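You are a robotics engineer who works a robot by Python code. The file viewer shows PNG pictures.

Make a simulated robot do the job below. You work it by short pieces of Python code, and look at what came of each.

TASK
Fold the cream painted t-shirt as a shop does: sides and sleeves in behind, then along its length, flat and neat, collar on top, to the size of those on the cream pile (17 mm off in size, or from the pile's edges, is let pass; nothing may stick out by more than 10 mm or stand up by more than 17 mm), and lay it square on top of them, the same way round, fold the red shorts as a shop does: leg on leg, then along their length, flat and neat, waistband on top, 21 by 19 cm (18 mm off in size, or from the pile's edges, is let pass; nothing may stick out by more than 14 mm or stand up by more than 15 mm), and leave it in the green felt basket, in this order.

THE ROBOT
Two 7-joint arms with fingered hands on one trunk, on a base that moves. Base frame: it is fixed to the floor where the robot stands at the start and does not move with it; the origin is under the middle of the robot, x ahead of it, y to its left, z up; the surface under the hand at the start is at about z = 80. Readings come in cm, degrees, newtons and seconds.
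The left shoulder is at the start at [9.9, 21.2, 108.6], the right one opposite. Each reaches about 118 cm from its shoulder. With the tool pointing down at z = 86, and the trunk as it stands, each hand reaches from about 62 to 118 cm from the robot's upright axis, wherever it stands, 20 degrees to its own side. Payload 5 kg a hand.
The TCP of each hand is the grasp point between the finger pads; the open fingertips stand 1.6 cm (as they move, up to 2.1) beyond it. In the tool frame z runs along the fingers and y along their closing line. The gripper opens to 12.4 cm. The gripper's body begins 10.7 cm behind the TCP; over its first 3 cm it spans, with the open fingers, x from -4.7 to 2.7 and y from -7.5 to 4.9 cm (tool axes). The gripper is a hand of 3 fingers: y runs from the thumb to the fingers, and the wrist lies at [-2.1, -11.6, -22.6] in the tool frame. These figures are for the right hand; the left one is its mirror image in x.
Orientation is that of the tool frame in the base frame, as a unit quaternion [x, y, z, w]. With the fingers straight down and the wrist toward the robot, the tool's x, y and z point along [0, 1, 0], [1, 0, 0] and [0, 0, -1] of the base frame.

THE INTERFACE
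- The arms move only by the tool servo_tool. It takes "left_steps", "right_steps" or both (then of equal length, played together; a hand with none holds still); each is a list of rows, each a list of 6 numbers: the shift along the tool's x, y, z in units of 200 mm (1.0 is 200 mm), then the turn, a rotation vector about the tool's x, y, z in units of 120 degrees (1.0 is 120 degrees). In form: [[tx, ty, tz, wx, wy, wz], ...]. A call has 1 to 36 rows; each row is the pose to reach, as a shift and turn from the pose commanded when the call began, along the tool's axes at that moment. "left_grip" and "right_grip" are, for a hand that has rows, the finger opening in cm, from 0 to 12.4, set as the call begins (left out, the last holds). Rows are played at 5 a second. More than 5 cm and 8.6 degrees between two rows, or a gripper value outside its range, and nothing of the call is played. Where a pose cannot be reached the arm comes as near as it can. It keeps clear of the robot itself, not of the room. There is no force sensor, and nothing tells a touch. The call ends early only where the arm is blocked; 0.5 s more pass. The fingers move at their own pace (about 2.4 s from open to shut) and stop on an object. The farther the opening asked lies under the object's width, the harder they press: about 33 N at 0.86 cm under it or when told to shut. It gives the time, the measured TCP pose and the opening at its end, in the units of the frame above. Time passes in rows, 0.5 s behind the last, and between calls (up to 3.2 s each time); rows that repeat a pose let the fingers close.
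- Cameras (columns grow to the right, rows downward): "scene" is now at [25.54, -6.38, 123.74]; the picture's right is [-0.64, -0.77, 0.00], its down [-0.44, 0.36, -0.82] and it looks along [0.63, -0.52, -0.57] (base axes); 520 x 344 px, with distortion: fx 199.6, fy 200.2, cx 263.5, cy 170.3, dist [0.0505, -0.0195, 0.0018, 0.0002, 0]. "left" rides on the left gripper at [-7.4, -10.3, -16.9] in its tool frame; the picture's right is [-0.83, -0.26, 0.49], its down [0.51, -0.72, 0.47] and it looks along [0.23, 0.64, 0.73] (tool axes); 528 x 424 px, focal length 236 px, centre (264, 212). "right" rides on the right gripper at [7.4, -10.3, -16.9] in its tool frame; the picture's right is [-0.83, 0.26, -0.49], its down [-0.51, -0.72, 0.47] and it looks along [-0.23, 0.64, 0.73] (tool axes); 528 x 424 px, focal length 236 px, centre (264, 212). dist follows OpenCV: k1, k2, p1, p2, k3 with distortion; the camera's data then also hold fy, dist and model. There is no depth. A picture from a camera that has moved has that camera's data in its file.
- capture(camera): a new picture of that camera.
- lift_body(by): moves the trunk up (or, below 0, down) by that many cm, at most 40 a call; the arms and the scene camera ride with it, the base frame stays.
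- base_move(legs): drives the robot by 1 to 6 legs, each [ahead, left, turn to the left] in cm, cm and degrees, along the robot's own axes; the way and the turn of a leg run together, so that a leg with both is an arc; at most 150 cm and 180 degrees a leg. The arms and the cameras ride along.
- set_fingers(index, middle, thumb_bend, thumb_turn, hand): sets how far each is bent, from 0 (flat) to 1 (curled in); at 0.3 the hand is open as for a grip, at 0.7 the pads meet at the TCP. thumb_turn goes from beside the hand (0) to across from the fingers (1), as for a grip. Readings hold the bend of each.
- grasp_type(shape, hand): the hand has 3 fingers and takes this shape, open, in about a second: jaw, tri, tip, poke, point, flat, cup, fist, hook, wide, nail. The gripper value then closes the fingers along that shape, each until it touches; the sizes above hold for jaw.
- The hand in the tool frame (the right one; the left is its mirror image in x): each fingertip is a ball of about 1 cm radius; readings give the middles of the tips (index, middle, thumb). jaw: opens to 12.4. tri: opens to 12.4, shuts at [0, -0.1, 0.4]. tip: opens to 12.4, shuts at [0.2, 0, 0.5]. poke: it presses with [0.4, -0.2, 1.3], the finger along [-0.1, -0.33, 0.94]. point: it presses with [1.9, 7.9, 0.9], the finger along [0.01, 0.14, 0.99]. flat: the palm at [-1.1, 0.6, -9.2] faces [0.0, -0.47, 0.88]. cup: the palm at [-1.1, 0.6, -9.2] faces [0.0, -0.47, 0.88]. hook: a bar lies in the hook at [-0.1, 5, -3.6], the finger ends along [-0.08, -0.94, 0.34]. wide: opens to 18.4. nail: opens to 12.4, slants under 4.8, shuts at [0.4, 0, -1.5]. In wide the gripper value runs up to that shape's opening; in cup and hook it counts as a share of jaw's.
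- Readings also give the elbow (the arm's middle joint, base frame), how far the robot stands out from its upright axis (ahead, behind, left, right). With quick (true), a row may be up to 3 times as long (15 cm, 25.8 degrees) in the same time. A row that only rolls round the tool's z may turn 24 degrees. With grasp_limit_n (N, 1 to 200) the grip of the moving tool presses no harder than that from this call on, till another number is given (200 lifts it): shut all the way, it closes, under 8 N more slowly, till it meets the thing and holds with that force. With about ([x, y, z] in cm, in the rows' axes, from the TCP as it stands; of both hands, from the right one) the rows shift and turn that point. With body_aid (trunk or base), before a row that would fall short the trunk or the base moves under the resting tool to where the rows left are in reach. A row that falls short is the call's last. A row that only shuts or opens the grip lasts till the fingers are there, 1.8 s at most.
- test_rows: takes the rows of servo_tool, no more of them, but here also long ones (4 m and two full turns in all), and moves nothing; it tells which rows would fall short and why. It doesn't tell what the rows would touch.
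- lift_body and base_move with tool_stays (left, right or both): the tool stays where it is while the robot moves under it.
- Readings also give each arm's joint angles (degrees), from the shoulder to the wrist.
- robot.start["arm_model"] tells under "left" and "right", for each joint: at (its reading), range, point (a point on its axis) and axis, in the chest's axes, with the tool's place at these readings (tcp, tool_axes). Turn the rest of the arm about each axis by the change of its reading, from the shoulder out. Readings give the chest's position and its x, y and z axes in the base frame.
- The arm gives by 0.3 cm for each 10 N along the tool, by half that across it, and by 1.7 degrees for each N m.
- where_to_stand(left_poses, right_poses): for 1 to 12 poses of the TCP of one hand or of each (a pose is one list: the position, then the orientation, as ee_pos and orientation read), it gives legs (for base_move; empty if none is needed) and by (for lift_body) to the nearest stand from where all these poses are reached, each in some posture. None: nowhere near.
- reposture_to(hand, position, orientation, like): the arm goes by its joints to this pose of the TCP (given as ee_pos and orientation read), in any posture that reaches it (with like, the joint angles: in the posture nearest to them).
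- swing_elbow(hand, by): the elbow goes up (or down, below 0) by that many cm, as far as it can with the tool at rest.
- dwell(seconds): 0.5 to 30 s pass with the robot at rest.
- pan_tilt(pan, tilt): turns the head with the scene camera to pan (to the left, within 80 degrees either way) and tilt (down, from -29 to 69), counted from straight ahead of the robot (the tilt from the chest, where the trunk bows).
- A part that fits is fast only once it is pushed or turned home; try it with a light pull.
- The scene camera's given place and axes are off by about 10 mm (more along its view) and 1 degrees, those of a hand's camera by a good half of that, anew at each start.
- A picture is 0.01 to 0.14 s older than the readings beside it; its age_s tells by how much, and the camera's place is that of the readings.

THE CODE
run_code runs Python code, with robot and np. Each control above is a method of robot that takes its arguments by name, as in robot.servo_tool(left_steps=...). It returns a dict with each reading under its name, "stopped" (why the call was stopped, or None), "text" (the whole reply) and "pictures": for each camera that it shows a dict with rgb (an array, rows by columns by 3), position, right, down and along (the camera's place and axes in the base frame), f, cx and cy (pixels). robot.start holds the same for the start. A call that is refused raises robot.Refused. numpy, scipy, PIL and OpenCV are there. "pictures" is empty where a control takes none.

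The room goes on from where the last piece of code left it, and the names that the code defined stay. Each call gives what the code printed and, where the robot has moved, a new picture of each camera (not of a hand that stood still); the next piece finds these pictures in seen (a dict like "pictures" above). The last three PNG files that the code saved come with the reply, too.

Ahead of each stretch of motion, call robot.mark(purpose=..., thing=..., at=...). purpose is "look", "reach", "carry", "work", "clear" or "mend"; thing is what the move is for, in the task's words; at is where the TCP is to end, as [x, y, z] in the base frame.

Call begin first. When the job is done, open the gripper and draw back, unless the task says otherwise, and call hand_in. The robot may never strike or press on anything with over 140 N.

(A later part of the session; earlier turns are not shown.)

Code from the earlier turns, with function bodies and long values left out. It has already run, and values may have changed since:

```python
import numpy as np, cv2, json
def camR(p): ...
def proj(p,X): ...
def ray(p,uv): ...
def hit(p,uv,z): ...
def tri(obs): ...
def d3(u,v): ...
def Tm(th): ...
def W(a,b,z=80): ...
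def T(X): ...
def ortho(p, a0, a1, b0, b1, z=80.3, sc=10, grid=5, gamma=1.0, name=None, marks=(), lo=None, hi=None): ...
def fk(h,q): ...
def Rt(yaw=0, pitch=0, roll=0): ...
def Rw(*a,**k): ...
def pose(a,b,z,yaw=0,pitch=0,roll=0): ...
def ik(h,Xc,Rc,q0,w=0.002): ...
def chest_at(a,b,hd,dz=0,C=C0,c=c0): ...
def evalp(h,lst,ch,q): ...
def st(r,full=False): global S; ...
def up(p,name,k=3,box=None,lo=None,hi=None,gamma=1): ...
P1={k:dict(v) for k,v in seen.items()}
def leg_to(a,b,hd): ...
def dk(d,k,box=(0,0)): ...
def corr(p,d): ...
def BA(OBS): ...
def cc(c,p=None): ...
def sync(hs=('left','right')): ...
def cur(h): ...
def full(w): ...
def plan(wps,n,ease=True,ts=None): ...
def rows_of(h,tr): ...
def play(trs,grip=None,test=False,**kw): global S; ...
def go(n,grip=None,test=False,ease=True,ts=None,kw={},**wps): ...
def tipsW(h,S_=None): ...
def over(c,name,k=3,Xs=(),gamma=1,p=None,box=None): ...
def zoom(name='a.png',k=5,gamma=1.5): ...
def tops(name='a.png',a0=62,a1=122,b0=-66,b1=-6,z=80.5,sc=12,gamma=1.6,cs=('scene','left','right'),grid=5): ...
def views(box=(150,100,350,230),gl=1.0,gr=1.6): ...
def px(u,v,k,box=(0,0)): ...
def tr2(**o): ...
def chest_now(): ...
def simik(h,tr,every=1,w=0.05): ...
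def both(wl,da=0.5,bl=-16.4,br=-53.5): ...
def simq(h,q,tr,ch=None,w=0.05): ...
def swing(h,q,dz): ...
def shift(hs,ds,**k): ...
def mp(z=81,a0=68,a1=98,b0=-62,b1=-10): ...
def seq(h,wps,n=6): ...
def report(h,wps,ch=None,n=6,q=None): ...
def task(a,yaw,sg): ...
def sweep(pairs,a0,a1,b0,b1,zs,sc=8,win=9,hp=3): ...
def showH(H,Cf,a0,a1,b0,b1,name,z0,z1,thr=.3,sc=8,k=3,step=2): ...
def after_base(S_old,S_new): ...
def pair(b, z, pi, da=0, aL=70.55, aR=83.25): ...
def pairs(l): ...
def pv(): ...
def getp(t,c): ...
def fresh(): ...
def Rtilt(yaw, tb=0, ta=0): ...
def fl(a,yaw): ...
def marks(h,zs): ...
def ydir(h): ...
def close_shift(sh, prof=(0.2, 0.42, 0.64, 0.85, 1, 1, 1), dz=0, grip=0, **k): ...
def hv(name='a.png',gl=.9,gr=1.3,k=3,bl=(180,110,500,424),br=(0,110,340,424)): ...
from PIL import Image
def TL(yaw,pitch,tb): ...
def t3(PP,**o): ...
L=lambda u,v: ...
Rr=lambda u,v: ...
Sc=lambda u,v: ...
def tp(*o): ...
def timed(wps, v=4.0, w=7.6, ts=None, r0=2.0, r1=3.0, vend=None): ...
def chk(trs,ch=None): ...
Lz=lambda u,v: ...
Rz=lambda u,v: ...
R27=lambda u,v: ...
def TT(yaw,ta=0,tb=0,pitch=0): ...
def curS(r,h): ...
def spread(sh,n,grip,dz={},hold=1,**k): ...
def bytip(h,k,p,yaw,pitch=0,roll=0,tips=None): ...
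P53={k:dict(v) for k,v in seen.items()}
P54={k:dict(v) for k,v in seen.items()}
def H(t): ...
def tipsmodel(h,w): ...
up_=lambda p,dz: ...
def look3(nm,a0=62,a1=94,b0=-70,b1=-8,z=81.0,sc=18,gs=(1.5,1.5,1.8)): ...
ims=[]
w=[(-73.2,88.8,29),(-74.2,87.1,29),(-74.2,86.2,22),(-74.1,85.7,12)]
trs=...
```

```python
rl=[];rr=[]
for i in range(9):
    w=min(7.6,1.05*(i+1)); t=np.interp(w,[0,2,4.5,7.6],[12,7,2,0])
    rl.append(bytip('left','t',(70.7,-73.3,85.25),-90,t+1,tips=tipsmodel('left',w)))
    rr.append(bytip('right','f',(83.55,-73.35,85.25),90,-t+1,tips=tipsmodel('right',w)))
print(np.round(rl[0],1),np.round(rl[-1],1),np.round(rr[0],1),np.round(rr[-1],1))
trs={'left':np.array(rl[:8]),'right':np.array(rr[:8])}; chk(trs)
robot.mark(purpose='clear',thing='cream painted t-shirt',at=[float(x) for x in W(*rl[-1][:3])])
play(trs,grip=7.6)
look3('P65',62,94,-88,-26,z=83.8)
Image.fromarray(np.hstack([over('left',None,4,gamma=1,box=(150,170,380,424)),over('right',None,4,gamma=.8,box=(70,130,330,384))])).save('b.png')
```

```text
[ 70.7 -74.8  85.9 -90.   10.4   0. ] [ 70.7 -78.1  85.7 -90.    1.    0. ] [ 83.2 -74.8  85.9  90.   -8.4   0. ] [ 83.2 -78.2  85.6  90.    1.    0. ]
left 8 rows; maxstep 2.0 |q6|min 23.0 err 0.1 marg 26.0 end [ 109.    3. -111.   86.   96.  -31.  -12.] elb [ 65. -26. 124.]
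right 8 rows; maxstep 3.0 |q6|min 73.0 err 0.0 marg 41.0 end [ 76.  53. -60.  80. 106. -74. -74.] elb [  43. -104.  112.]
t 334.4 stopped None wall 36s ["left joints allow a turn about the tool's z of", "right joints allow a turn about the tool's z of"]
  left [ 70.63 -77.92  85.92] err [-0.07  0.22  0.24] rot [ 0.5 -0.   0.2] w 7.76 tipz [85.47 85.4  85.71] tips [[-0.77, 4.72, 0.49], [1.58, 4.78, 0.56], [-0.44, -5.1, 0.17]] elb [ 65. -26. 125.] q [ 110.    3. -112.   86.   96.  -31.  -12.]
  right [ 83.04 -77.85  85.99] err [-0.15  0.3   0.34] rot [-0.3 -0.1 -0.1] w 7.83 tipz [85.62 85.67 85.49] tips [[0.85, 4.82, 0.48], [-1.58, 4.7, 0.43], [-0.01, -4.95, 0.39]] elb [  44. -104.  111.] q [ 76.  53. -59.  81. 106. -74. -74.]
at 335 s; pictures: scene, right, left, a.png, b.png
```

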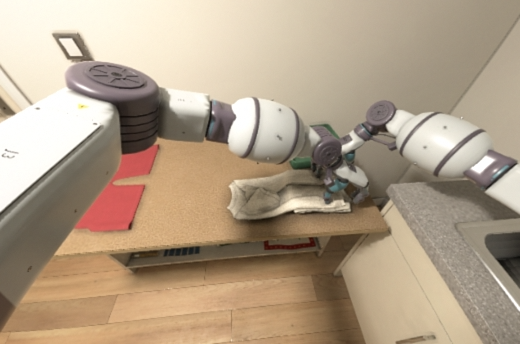

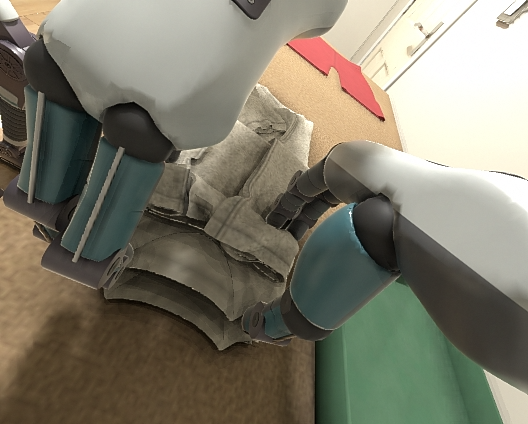

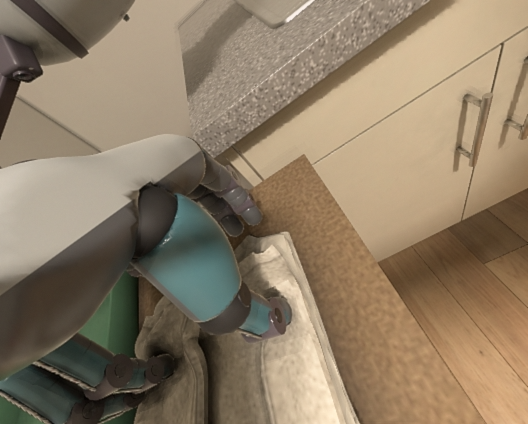

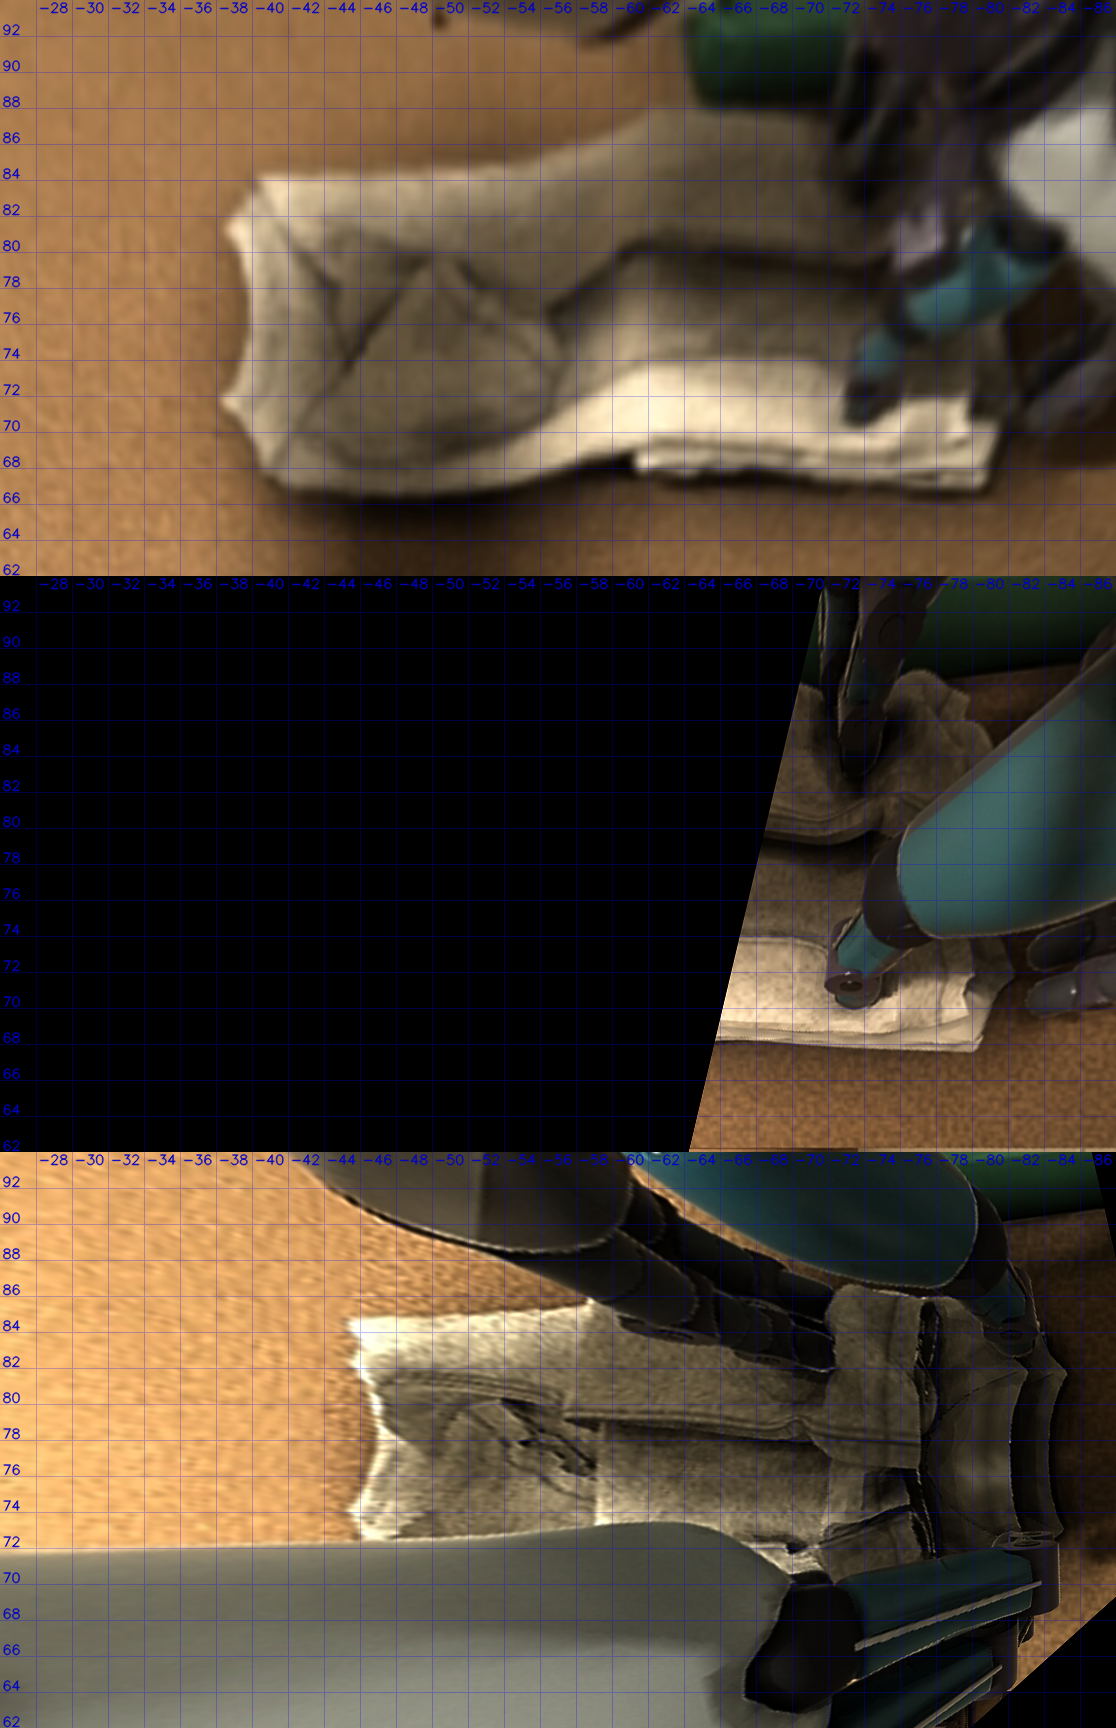

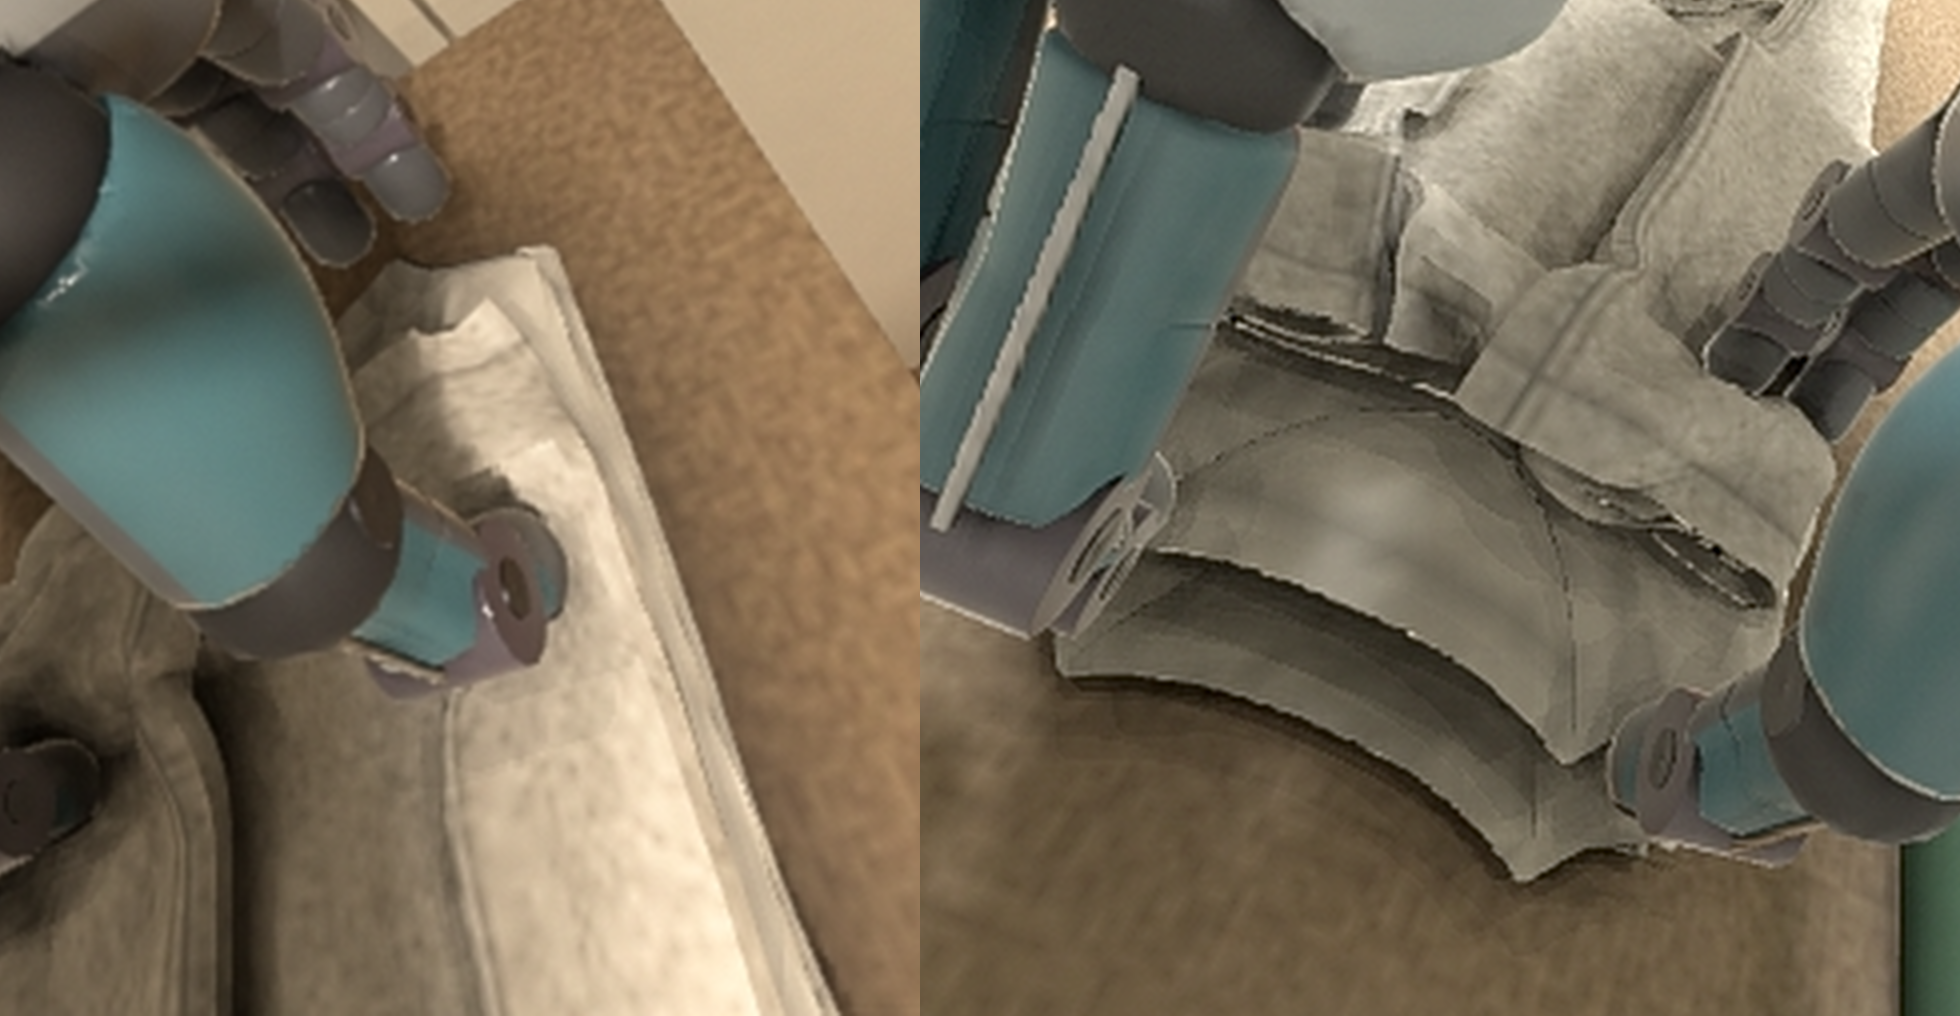

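```python
pl=bytip('left','t',(70.9,-69.8,85.5),-90,7,tips=tipsmodel('left',.6)); pr=bytip('right','f',(83.7,-69.8,85.5),90,-7,tips=tipsmodel('right',.6))
cl,cr=cur('left'),cur('right')
trs=timed({'left':[cl+full((0,.4,2.2)),(pl[0],-74,88.8,-90,4,0),up_(pl,1.8),pl],'right':[cr+full((0,.4,2.2)),(pr[0],-74,88.8,90,-3,0),up_(pr,1.8),pr]},v=1.5,vend=0.6,r0=1,ts=[.2,.5,.8,1])
chk(trs)
robot.mark(purpose='work',thing='cream painted t-shirt',at=[float(x) for x in W(70.9,-76,86)])
play(trs,grip=.6)
rl=[];rr=[]
for i in range(10):
    w=min(10.6,.6+1.05*(i+1)); t=np.degrees(np.arcsin(np.interp(w,[1,5,10.6],[.38,.33,.15])/(w+2)))
    rl.append(bytip('left','t',(70.9,-69.8,85.5),-90,t+1,tips=tipsmodel('left',w)))
    rr.append(bytip('right','f',(83.7,-69.8,85.5),90,-t+1,tips=tipsmodel('right',w)))
play({'left':np.array(rl),'right':np.array(rr)},grip=10.6)
look3('P66',62,94,-88,-26,z=85)
Image.fromarray(np.hstack([over('left',None,4,gamma=1,box=(150,170,380,424)),over('right',None,4,gamma=.8,box=(70,130,330,384))])).save('b.png')
```

```text
left 11 rows; maxstep 2.0 |q6|min 26.0 err 0.0 marg 26.0 end [ 107.   15. -110.   94.   95.  -26.  -17.] elb [ 64. -17. 123.]
right 11 rows; maxstep 3.0 |q6|min 73.0 err 0.0 marg 40.0 end [ 80.  48. -64.  86.  95. -73. -61.] elb [  47. -101.  112.]
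t 337.4 stopped None wall 34s ["left joints allow a turn about the tool's z of", "right joints allow a turn about the tool's z of"]
  left [ 70.88 -71.05  86.09] err [-0.02  0.05  0.08] rot [ 0.2  0.1 -0. ] w 0.51 tipz [85.82 85.92 85.9 ] tips [[-0.8, 0.41, 0.32], [1.55, 0.29, 0.21], [0.01, -0.95, 0.08]] elb [ 64. -17. 124.] q [ 108.   14. -111.   94.   96.  -25.  -17.]
  right [ 83.21 -70.99  86.28] err [-0.13  0.04  0.15] rot [-0.3  0.2  0.1] w 0.38 tipz [85.83 85.75 86.14] tips [[0.8, 0.8, 0.36], [-1.57, 0.9, 0.42], [-0.06, -0.92, 0.25]] elb [  47. -102.  112.] q [ 80.  48. -64.  87.  95. -74. -60.]
t 340.0 stopped None wall 44s ["left joints allow a turn about the tool's z of", "right joints allow a turn about the tool's z of"]
  left [ 70.88 -76.09  86.2 ] err [-0.02  0.05  0.16] rot [ 0.2 -0.   0.2] w 10.56 tipz [85.85 85.81 85.62] tips [[-0.85, 6.23, 0.52], [1.59, 6.31, 0.56], [-0.03, -6.31, 0.41]] elb [ 65. -24. 125.] q [ 110.    6. -112.   88.   97.  -30.  -13.]
  right [ 83.16 -76.09  85.96] err [-0.18  0.01  0.01] rot [-0.2  0.2 -0.1] w 10.57 tipz [85.61 85.54 85.49] tips [[0.77, 6.34, 0.41], [-1.48, 6.2, 0.47], [0.14, -6.39, 0.41]] elb [  44. -103.  111.] q [ 77.  52. -60.  82. 104. -73. -71.]
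at 340 s; pictures: scene, right, left, a.png, b.png
```

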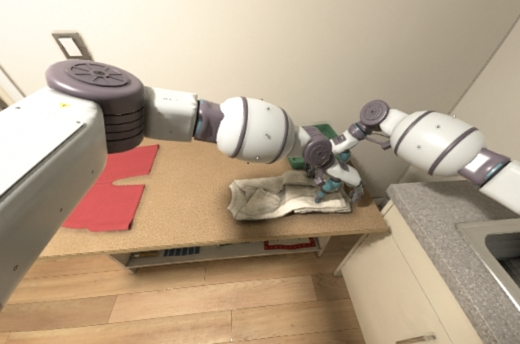

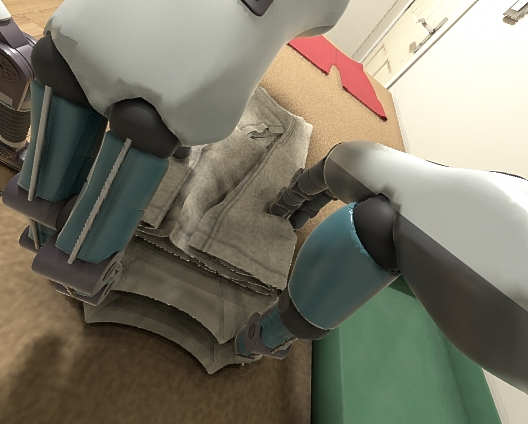

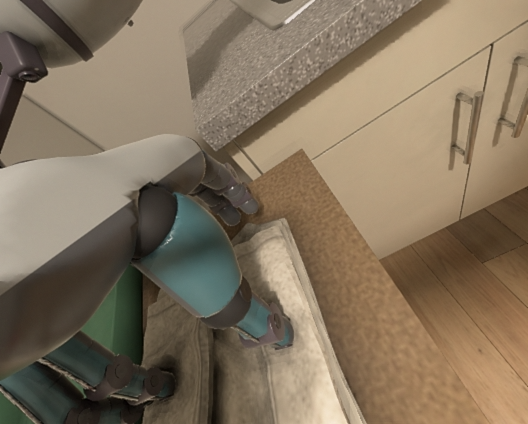

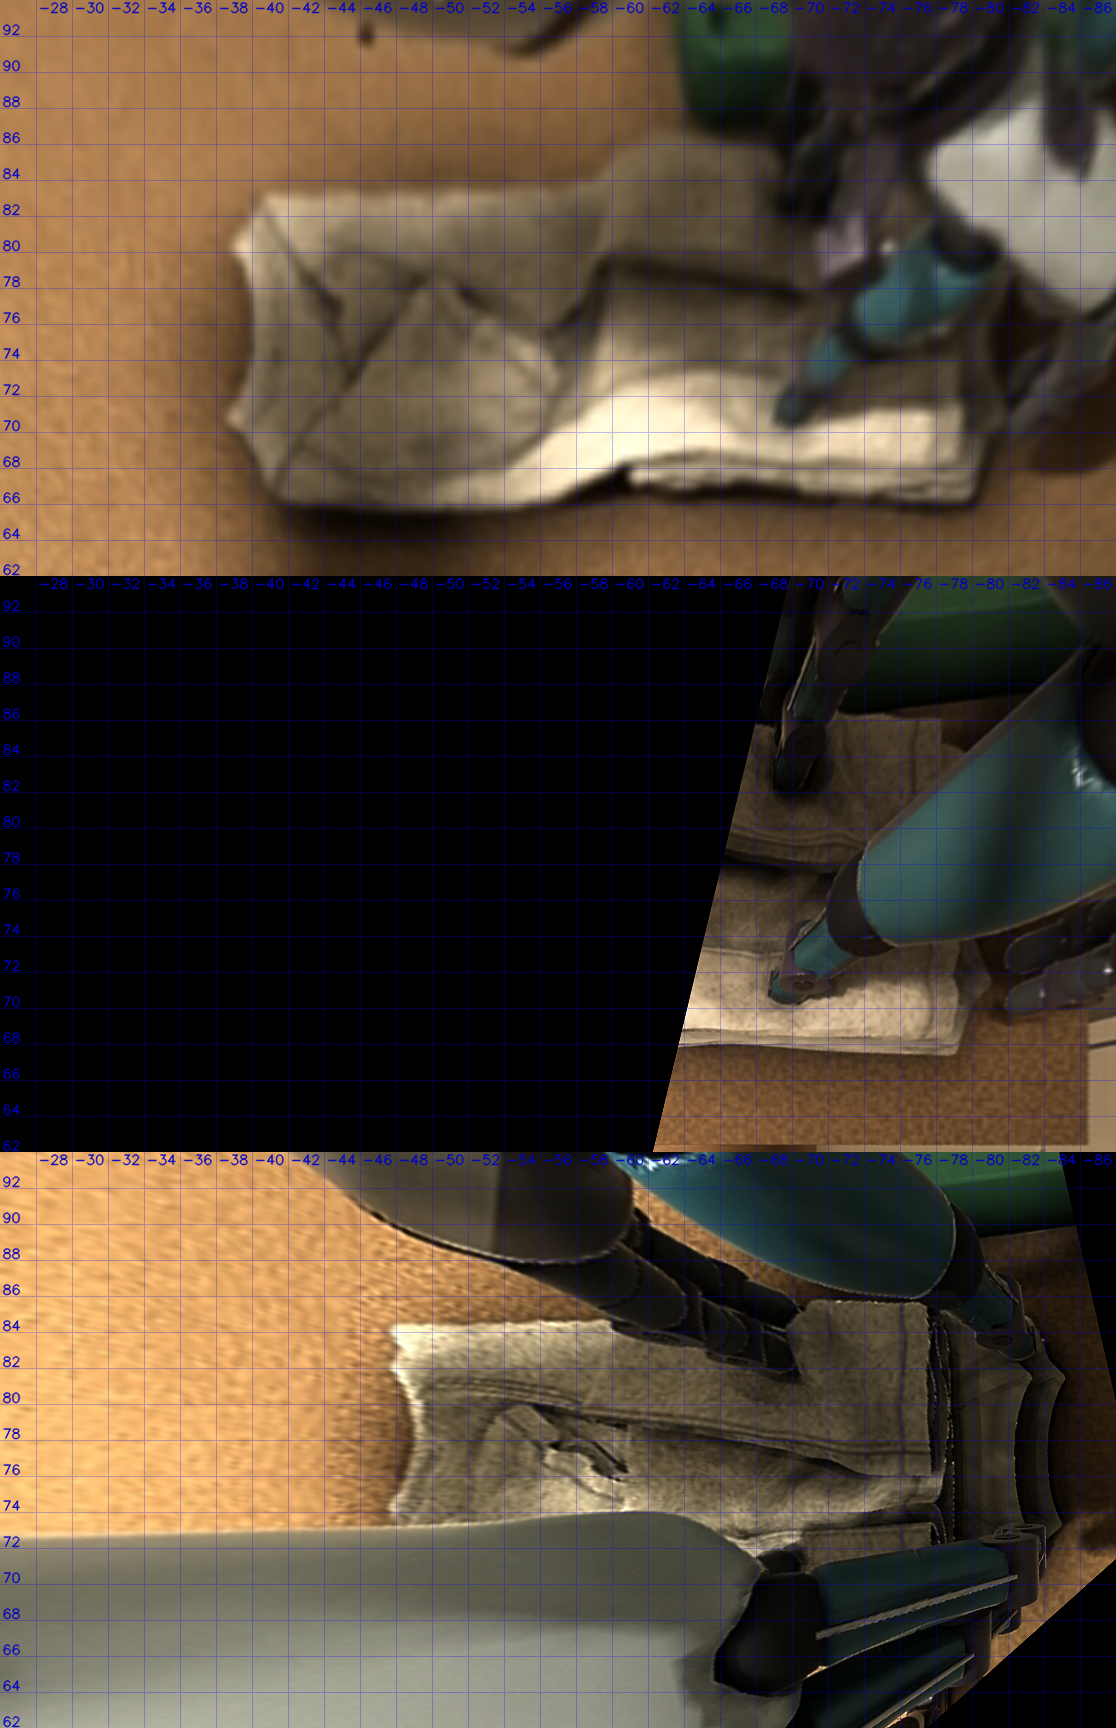

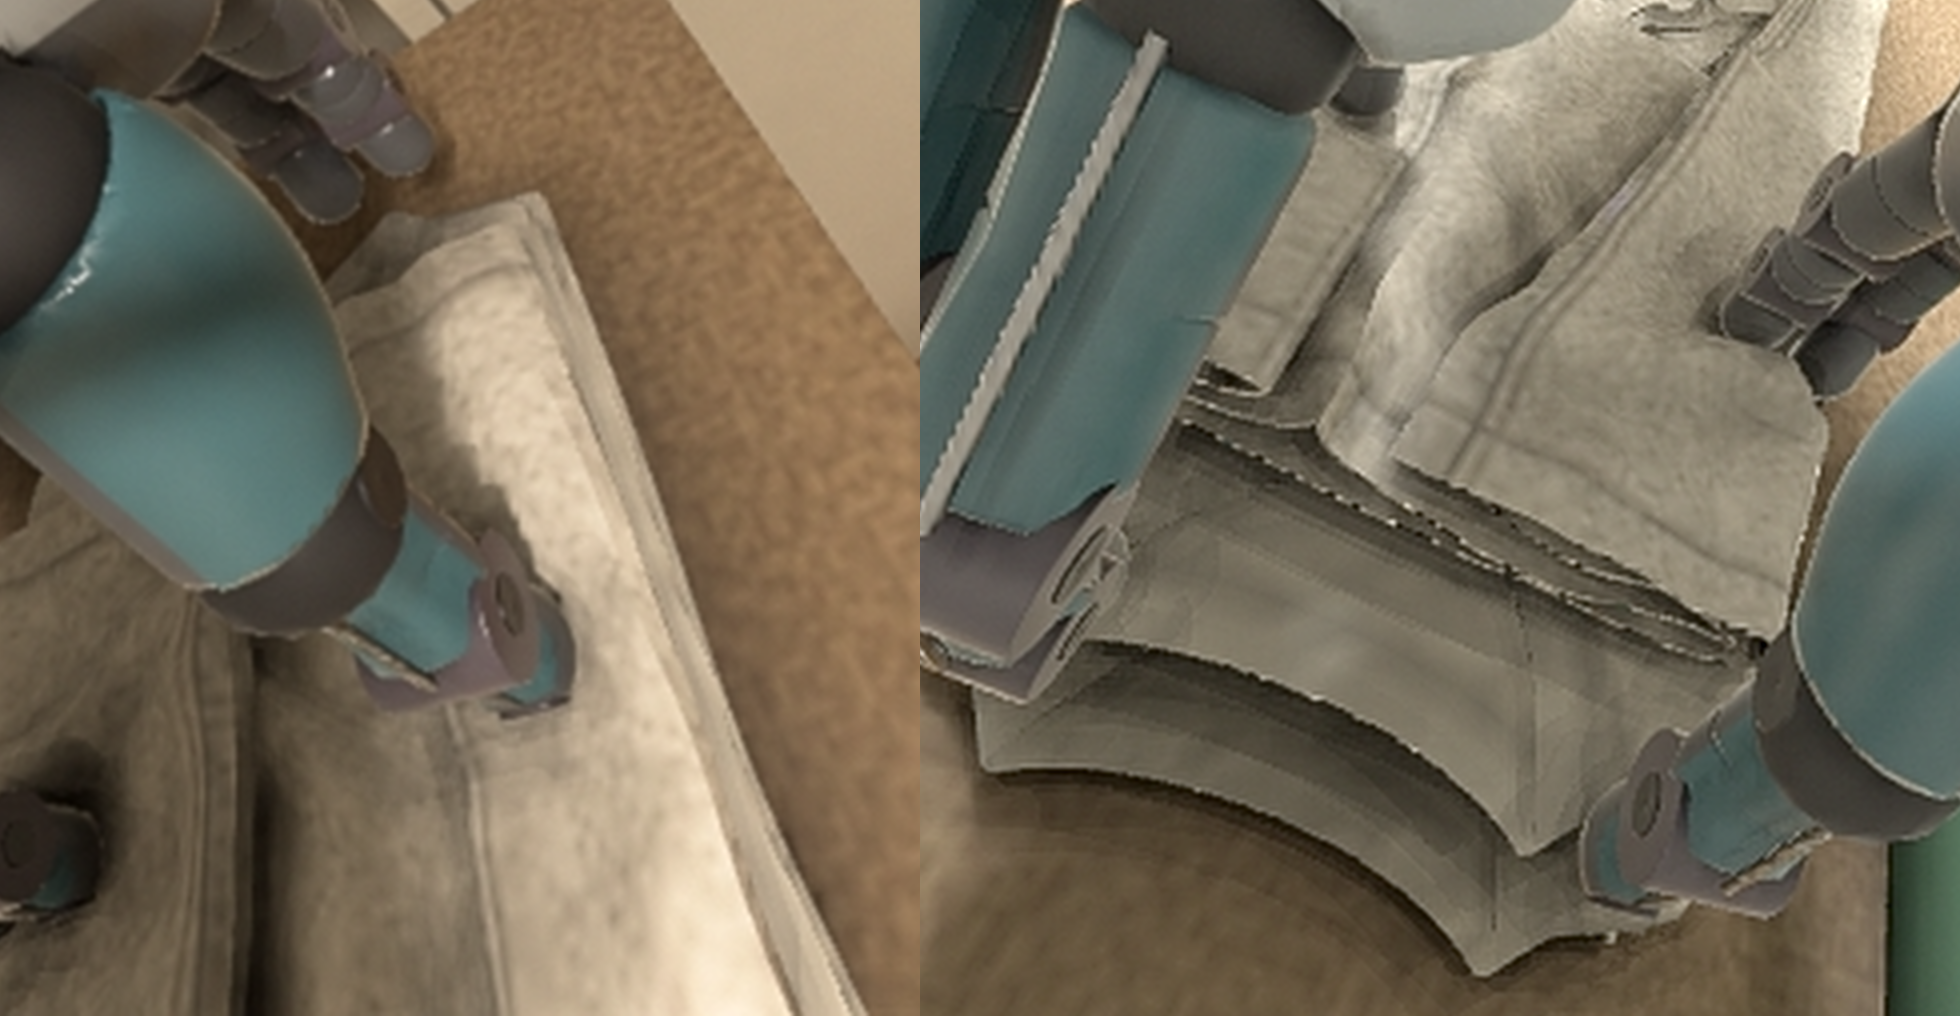

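```python
cl,cr=cur('left'),cur('right')
shift(('left','right'),[(0,-.25,0),(0,-.7,0),(0,-1.2,0),(0,-1.6,0),(0,-1.75,.1),(0,-1.75,.9),(0,-1.5,2.2)])
trs=timed({'left':[(70.7,-72,91.3,-90,0,0),(70.5,-56,91,-90,-3,0),(70.4,-47,88.8,-90,-2,0),(70.4,-45.2,86.8,-90,0,0)],'right':[(83.3,-72,91.3,90,2,0),(83.2,-56,91,90,3,0),(83.1,-47,88.8,90,2,0),(83.05,-45.2,86.8,90,1,0)]},v=3.6,vend=0.9,r0=1.2,ts=[.2,.62,.88,1])
chk(trs)
robot.mark(purpose='reach',thing='cream painted t-shirt',at=[float(x) for x in W(70.4,-45,81.7)])
play(trs,grip=4.8)
look3('P67',62,94,-88,-26,z=81)
Image.fromarray(ortho(cc('scene'),62,94,-88,-26,z=85,sc=22,grid=2,gamma=1.5)).save('b.png')
```

```text
t 342.1 stopped None wall 21s ["left joints allow a turn about the tool's z of", "right joints allow a turn about the tool's z of"]
  left [ 70.92 -77.63  88.29] err [0.02 0.01 0.05] rot [-0.2 -0.2  0.3] w 10.39 tipz [87.98 87.94 87.78] tips [[-0.85, 6.23, 0.52], [1.59, 6.31, 0.56], [0.03, -6.31, 0.3]] elb [ 64. -25. 126.] q [ 112.    5. -111.   88.   98.  -30.  -12.]
  right [ 83.34 -77.49  88.12] err [ 0.    0.11 -0.03] rot [-0.   0.1  0. ] w 10.53 tipz [87.61 87.78 87.67] tips [[0.96, 6.32, 0.55], [-1.47, 6.32, 0.38], [0.14, -6.39, 0.41]] elb [  44. -104.  113.] q [ 78.  53. -59.  82. 105. -75. -71.]
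left 14 rows; maxstep 4.0 |q6|min 31.0 err 0.1 marg 29.0 end [ 112.   41. -114.  109.  103.  -34.  -34.] elb [ 55.   3. 127.]
right 14 rows; maxstep 3.0 |q6|min 65.0 err 0.0 marg 40.0 end [ 82.  31. -68.  87.  89. -65. -44.] elb [ 55. -89. 108.]
t 345.4 stopped None wall 4s ["left joints allow a turn about the tool's z of", "right joints allow a turn about the tool's z of"]
  left [ 70.57 -45.04  86.87] err [0.17 0.16 0.07] rot [ 0.3 -0.1  0. ] w 4.72 tipz [86.31 86.37 86.65] tips [[-0.85, 3.36, 0.54], [1.57, 3.34, 0.48], [-0.04, -3.38, 0.24]] elb [ 55.   3. 127.] q [ 112.   41. -114.  109.  103.  -34.  -34.]
  right [ 83.06 -45.13  86.77] err [ 0.01  0.07 -0.03] rot [-0.   0.1  0. ] w 4.59 tipz [86.33 86.26 86.33] tips [[0.82, 3.38, 0.5], [-1.5, 3.32, 0.57], [-0.01, -3.34, 0.38]] elb [ 55. -89. 109.] q [ 83.  31. -69.  87.  90. -64. -44.]
at 345 s; pictures: scene, right, left, a.png, b.png
```

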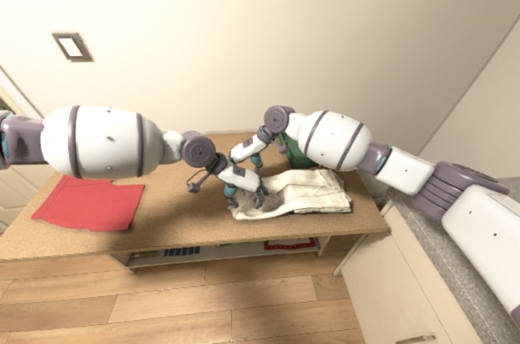

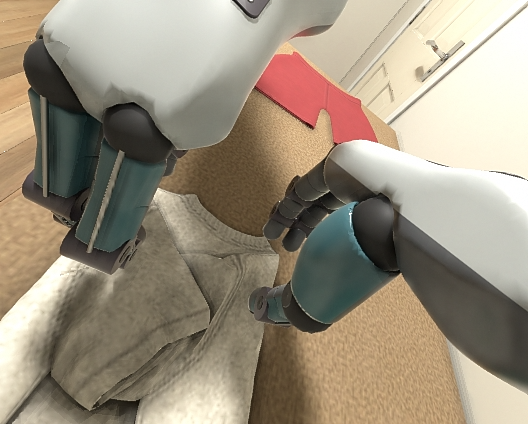

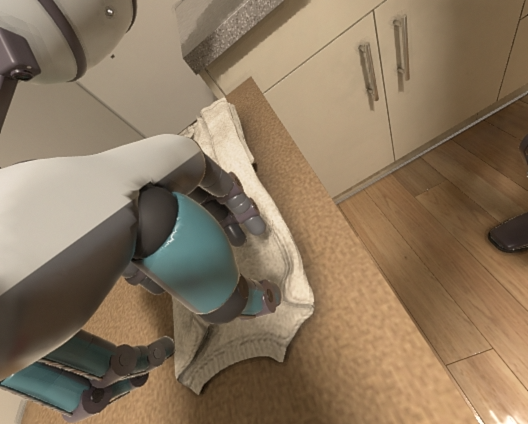

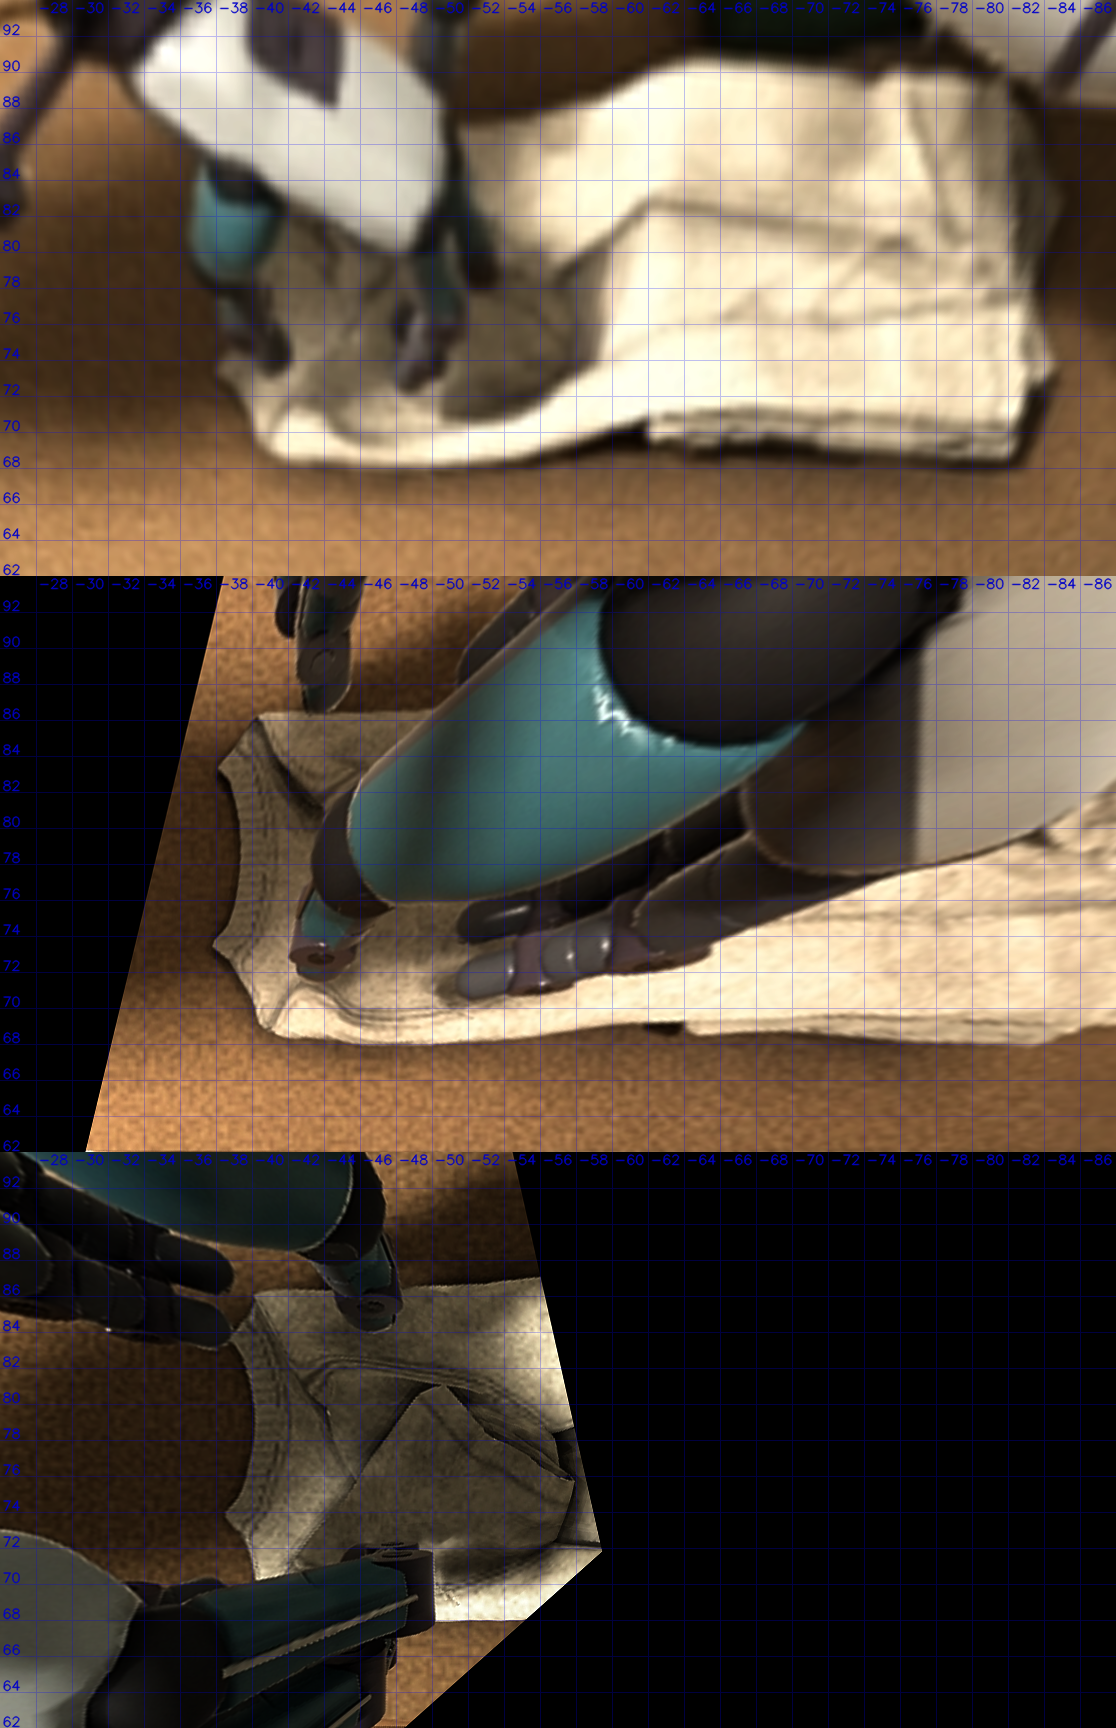

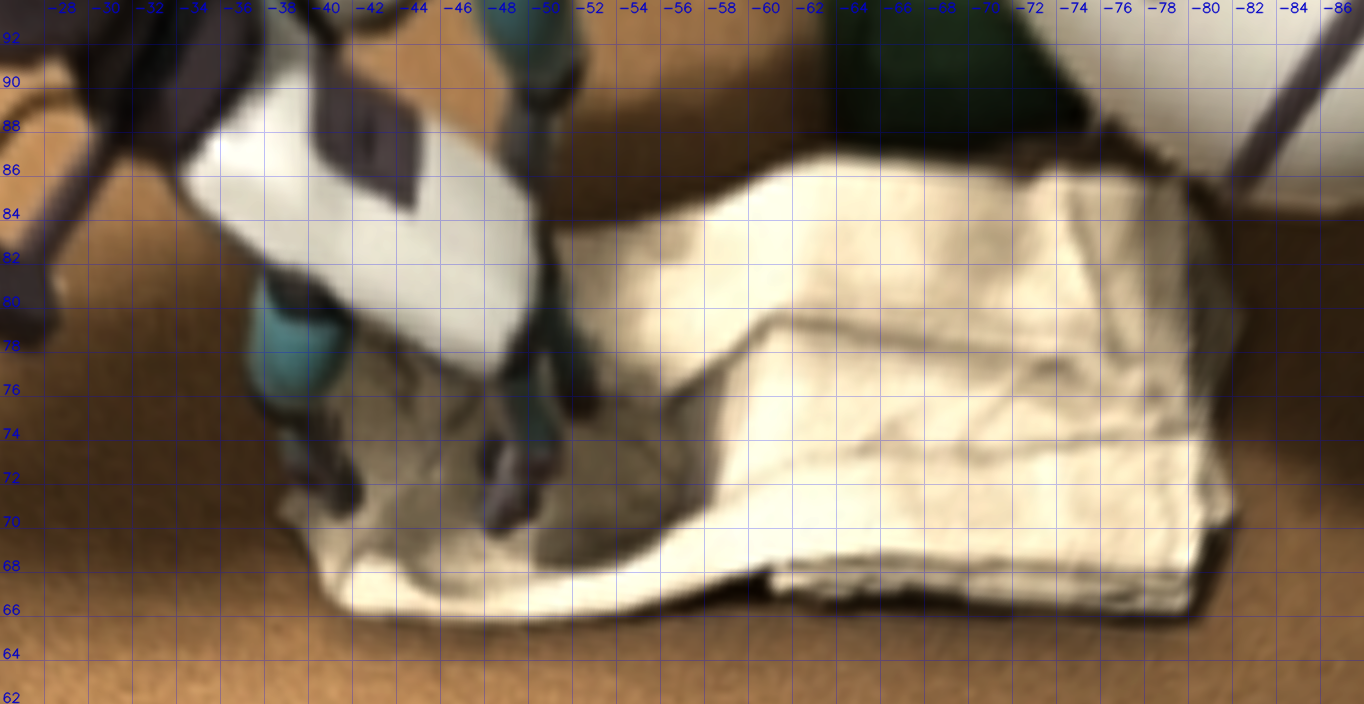

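```python
trs=timed({'left':[(70.45,-44.2,84,-90,1.5,0),(70.45,-44.1,81.62,-90,2.5,0)],'right':[(83.05,-43.8,84,90,0,0),(83.05,-43.6,81.62,90,-0.5,0)]},v=1.4,vend=0.5,ts=[.55,1])
play(trs)
close_shift({'left':2.1,'right':-2.1},prof=(.2,.42,.64,.85,1,1,1),dz=0.22,grasp_limit_n=25)
fresh(); P68={k:dict(v) for k,v in seen.items()}
Image.fromarray(np.hstack([over('left',None,4,gamma=1,box=(130,170,380,424)),over('right',None,4,gamma=1,box=(90,150,340,404))])).save('b.png')
```

```text
t 347.5 stopped None wall 12s ["left joints allow a turn about the tool's z of", "right joints allow a turn about the tool's z of"]
  left [ 70.46 -44.05  81.91] err [0.01 0.05 0.29] rot [0.3 0.1 0.2] w 4.85 tipz [81.5  81.56 81.54] tips [[-0.85, 3.36, 0.54], [1.57, 3.34, 0.48], [-0.04, -3.38, 0.24]] elb [ 54.   4. 124.] q [ 107.   42. -113.  106.  104.  -31.  -41.]
  right [ 82.9  -43.51  81.79] err [-0.15  0.09  0.17] rot [-0.   0.1  0.2] w 4.69 tipz [81.26 81.19 81.44] tips [[0.82, 3.38, 0.5], [-1.5, 3.32, 0.57], [-0.01, -3.34, 0.38]] elb [ 55. -87. 107.] q [ 81.  28. -70.  84.  87. -62. -45.]
t 349.5 stopped None wall 26s ["left joints allow a turn about the tool's z of", "right joints allow a turn about the tool's z of"]
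  left [ 70.44 -46.26  82.07] err [-0.01 -0.06  0.23] rot [0.3 0.1 0.2] w 0.13 tipz [81.61 81.56 81.68] tips [[-0.79, 1.44, 0.51], [1.47, 0.96, 0.55], [0.09, -1.44, 0.34]] elb [ 56.   2. 123.] q [ 107.   39. -114.  106.  103.  -30.  -38.]
  right [ 82.81 -45.75  82.01] err [-0.24 -0.05  0.17] rot [-0.  0.  0.] w 0.0 tipz [81.4  81.38 81.71] tips [[0.81, 0.83, 0.6], [-1.57, 0.64, 0.62], [0.05, -1.84, 0.32]] elb [ 54. -89. 106.] q [ 80.  30. -70.  85.  88. -63. -47.]
at 350 s; pictures: scene, right, left, b.png
```

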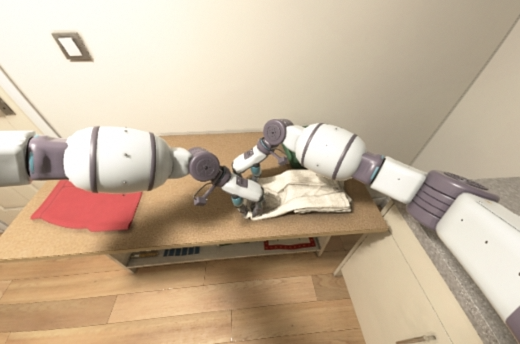

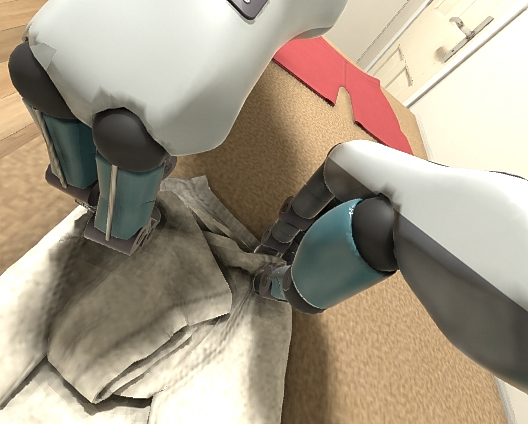

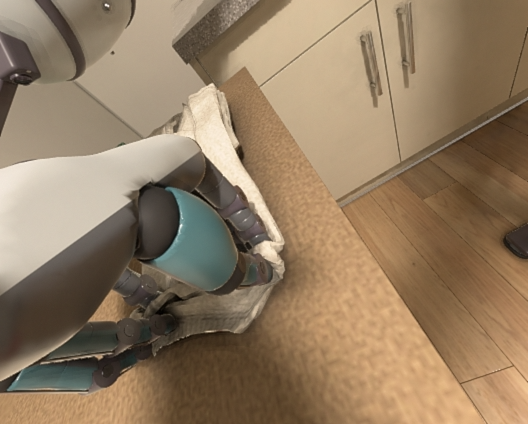

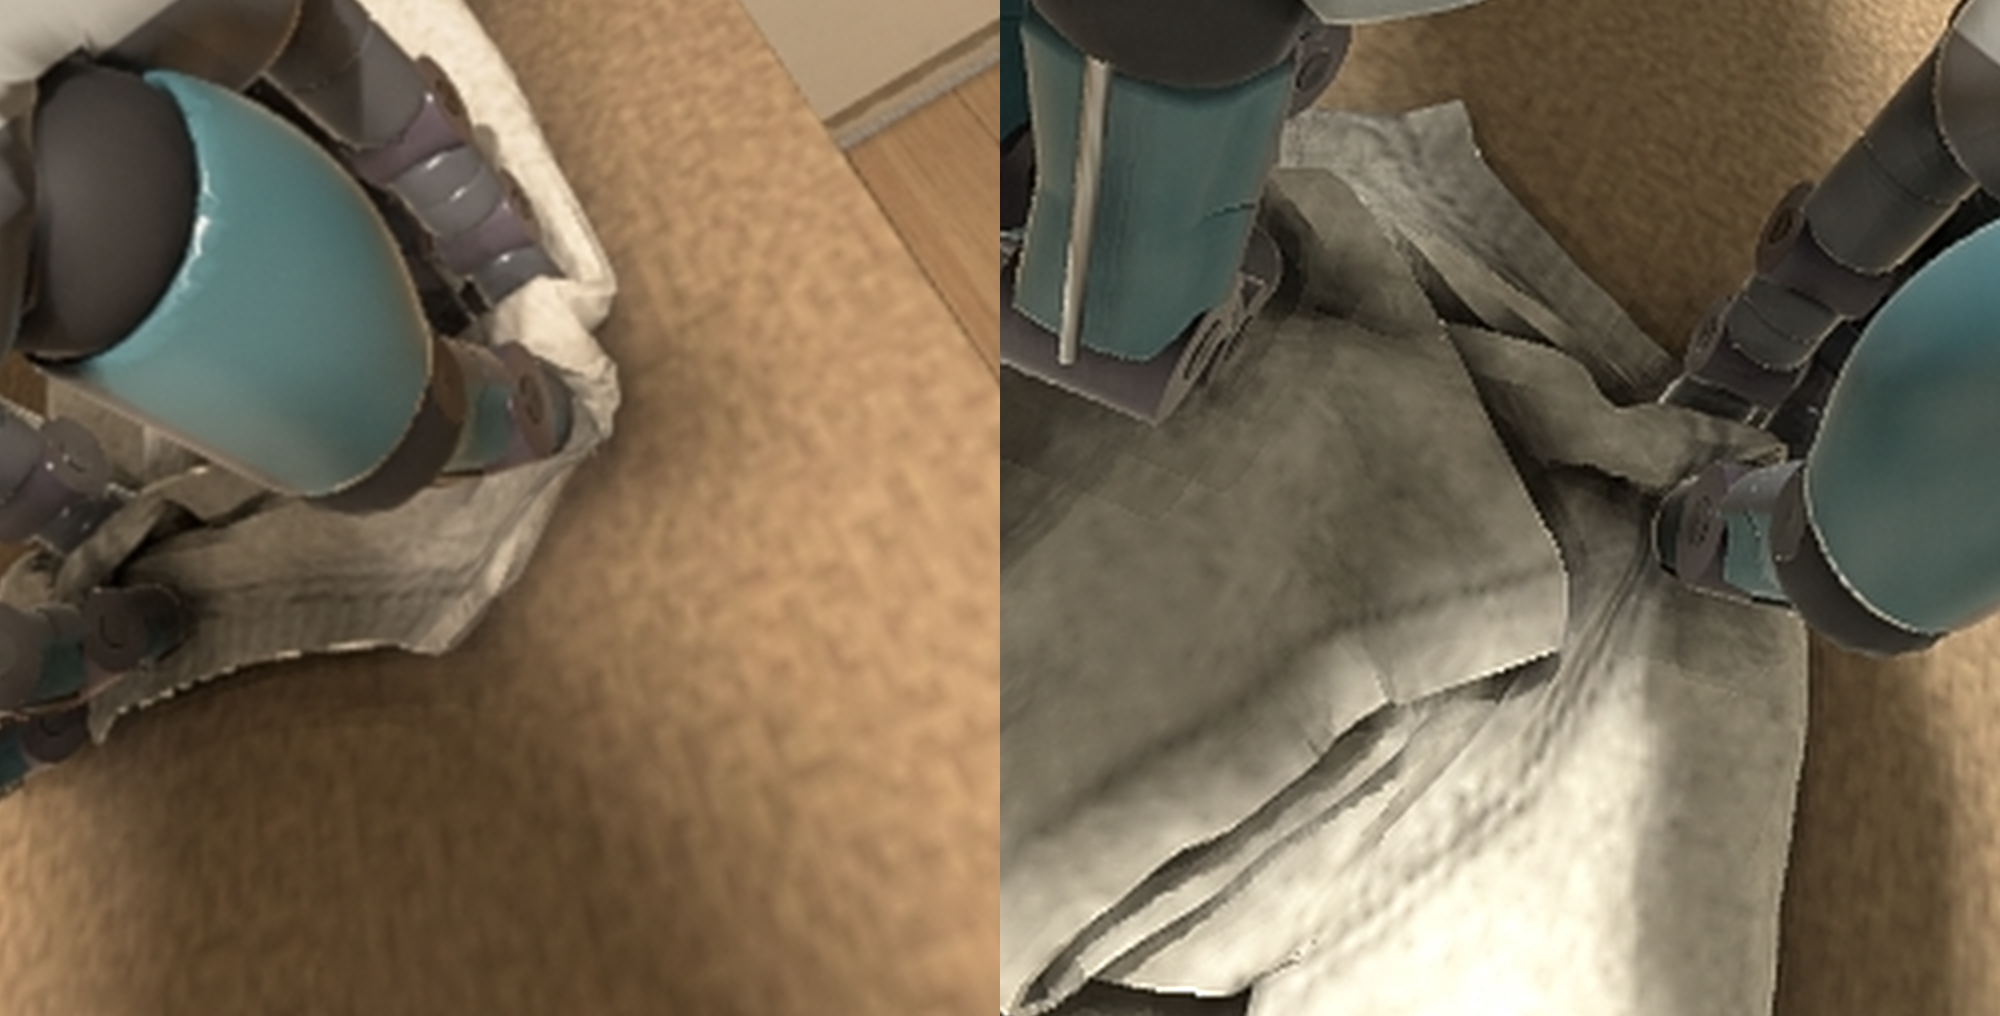

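```python
w=[(-46.1,83,0),(-46.3,85.5,0),(-48,90,2),(-53,95,8),(-61,97.3,16)]
trs=timed({'left':[(70.5,b-.15,z,-90,1-t,0) for b,z,t in w],'right':[(83.15,b+.25,z,90,1+t,0) for b,z,t in w]},v=1.8,w=4,r0=3)
chk(trs)
robot.mark(purpose='work',thing='cream painted t-shirt',at=[float(x) for x in W(70.5,-76.8,88)])
play(trs)
fresh(); P69={k:dict(v) for k,v in seen.items()}
Image.fromarray(np.hstack([over('left',None,3,gamma=1,box=(130,90,450,424)),over('right',None,3,gamma=1,box=(0,90,340,424))])).save('b.png')
Image.fromarray(over('scene',None,12,gamma=1.2,box=(230,130,380,230))).save('c.png')
```

```text
left 17 rows; maxstep 3.0 |q6|min 30.0 err 0.0 marg 33.0 end [ 124.   16. -112.  102.  102.  -48.  -11.] elb [ 63. -15. 137.]
right 17 rows; maxstep 2.0 |q6|min 63.0 err 0.0 marg 46.0 end [ 78.  46. -53.  90. 112. -69. -61.] elb [  47. -100.  110.]
t 353.6 stopped None wall 75s ["left joints allow a turn about the tool's z of", "right joints allow a turn about the tool's z of"]
  left [ 70.59 -61.16  97.21] err [ 0.09 -0.01 -0.09] rot [0.3 0.  0.1] w 0.01 tipz [96.38 96.42 97.1 ] tips [[-1.01, 0.97, 0.6], [1.6, 0.77, 0.61], [-0.03, -1.14, 0.43]] elb [ 63. -15. 138.] q [ 125.   16. -113.  102.  103.  -47.  -11.]
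  right [ 83.1  -60.87  97.24] err [-0.05 -0.12 -0.06] rot [0.2 0.1 0.1] w 0.0 tipz [96.96 96.82 96.42] tips [[0.39, 0.47, 0.43], [-1.52, 0.55, 0.6], [-0.06, -1.46, 0.42]] elb [  47. -100.  110.] q [ 78.  46. -54.  90. 112. -69. -61.]
at 354 s; pictures: scene, right, left, b.png, c.png
```

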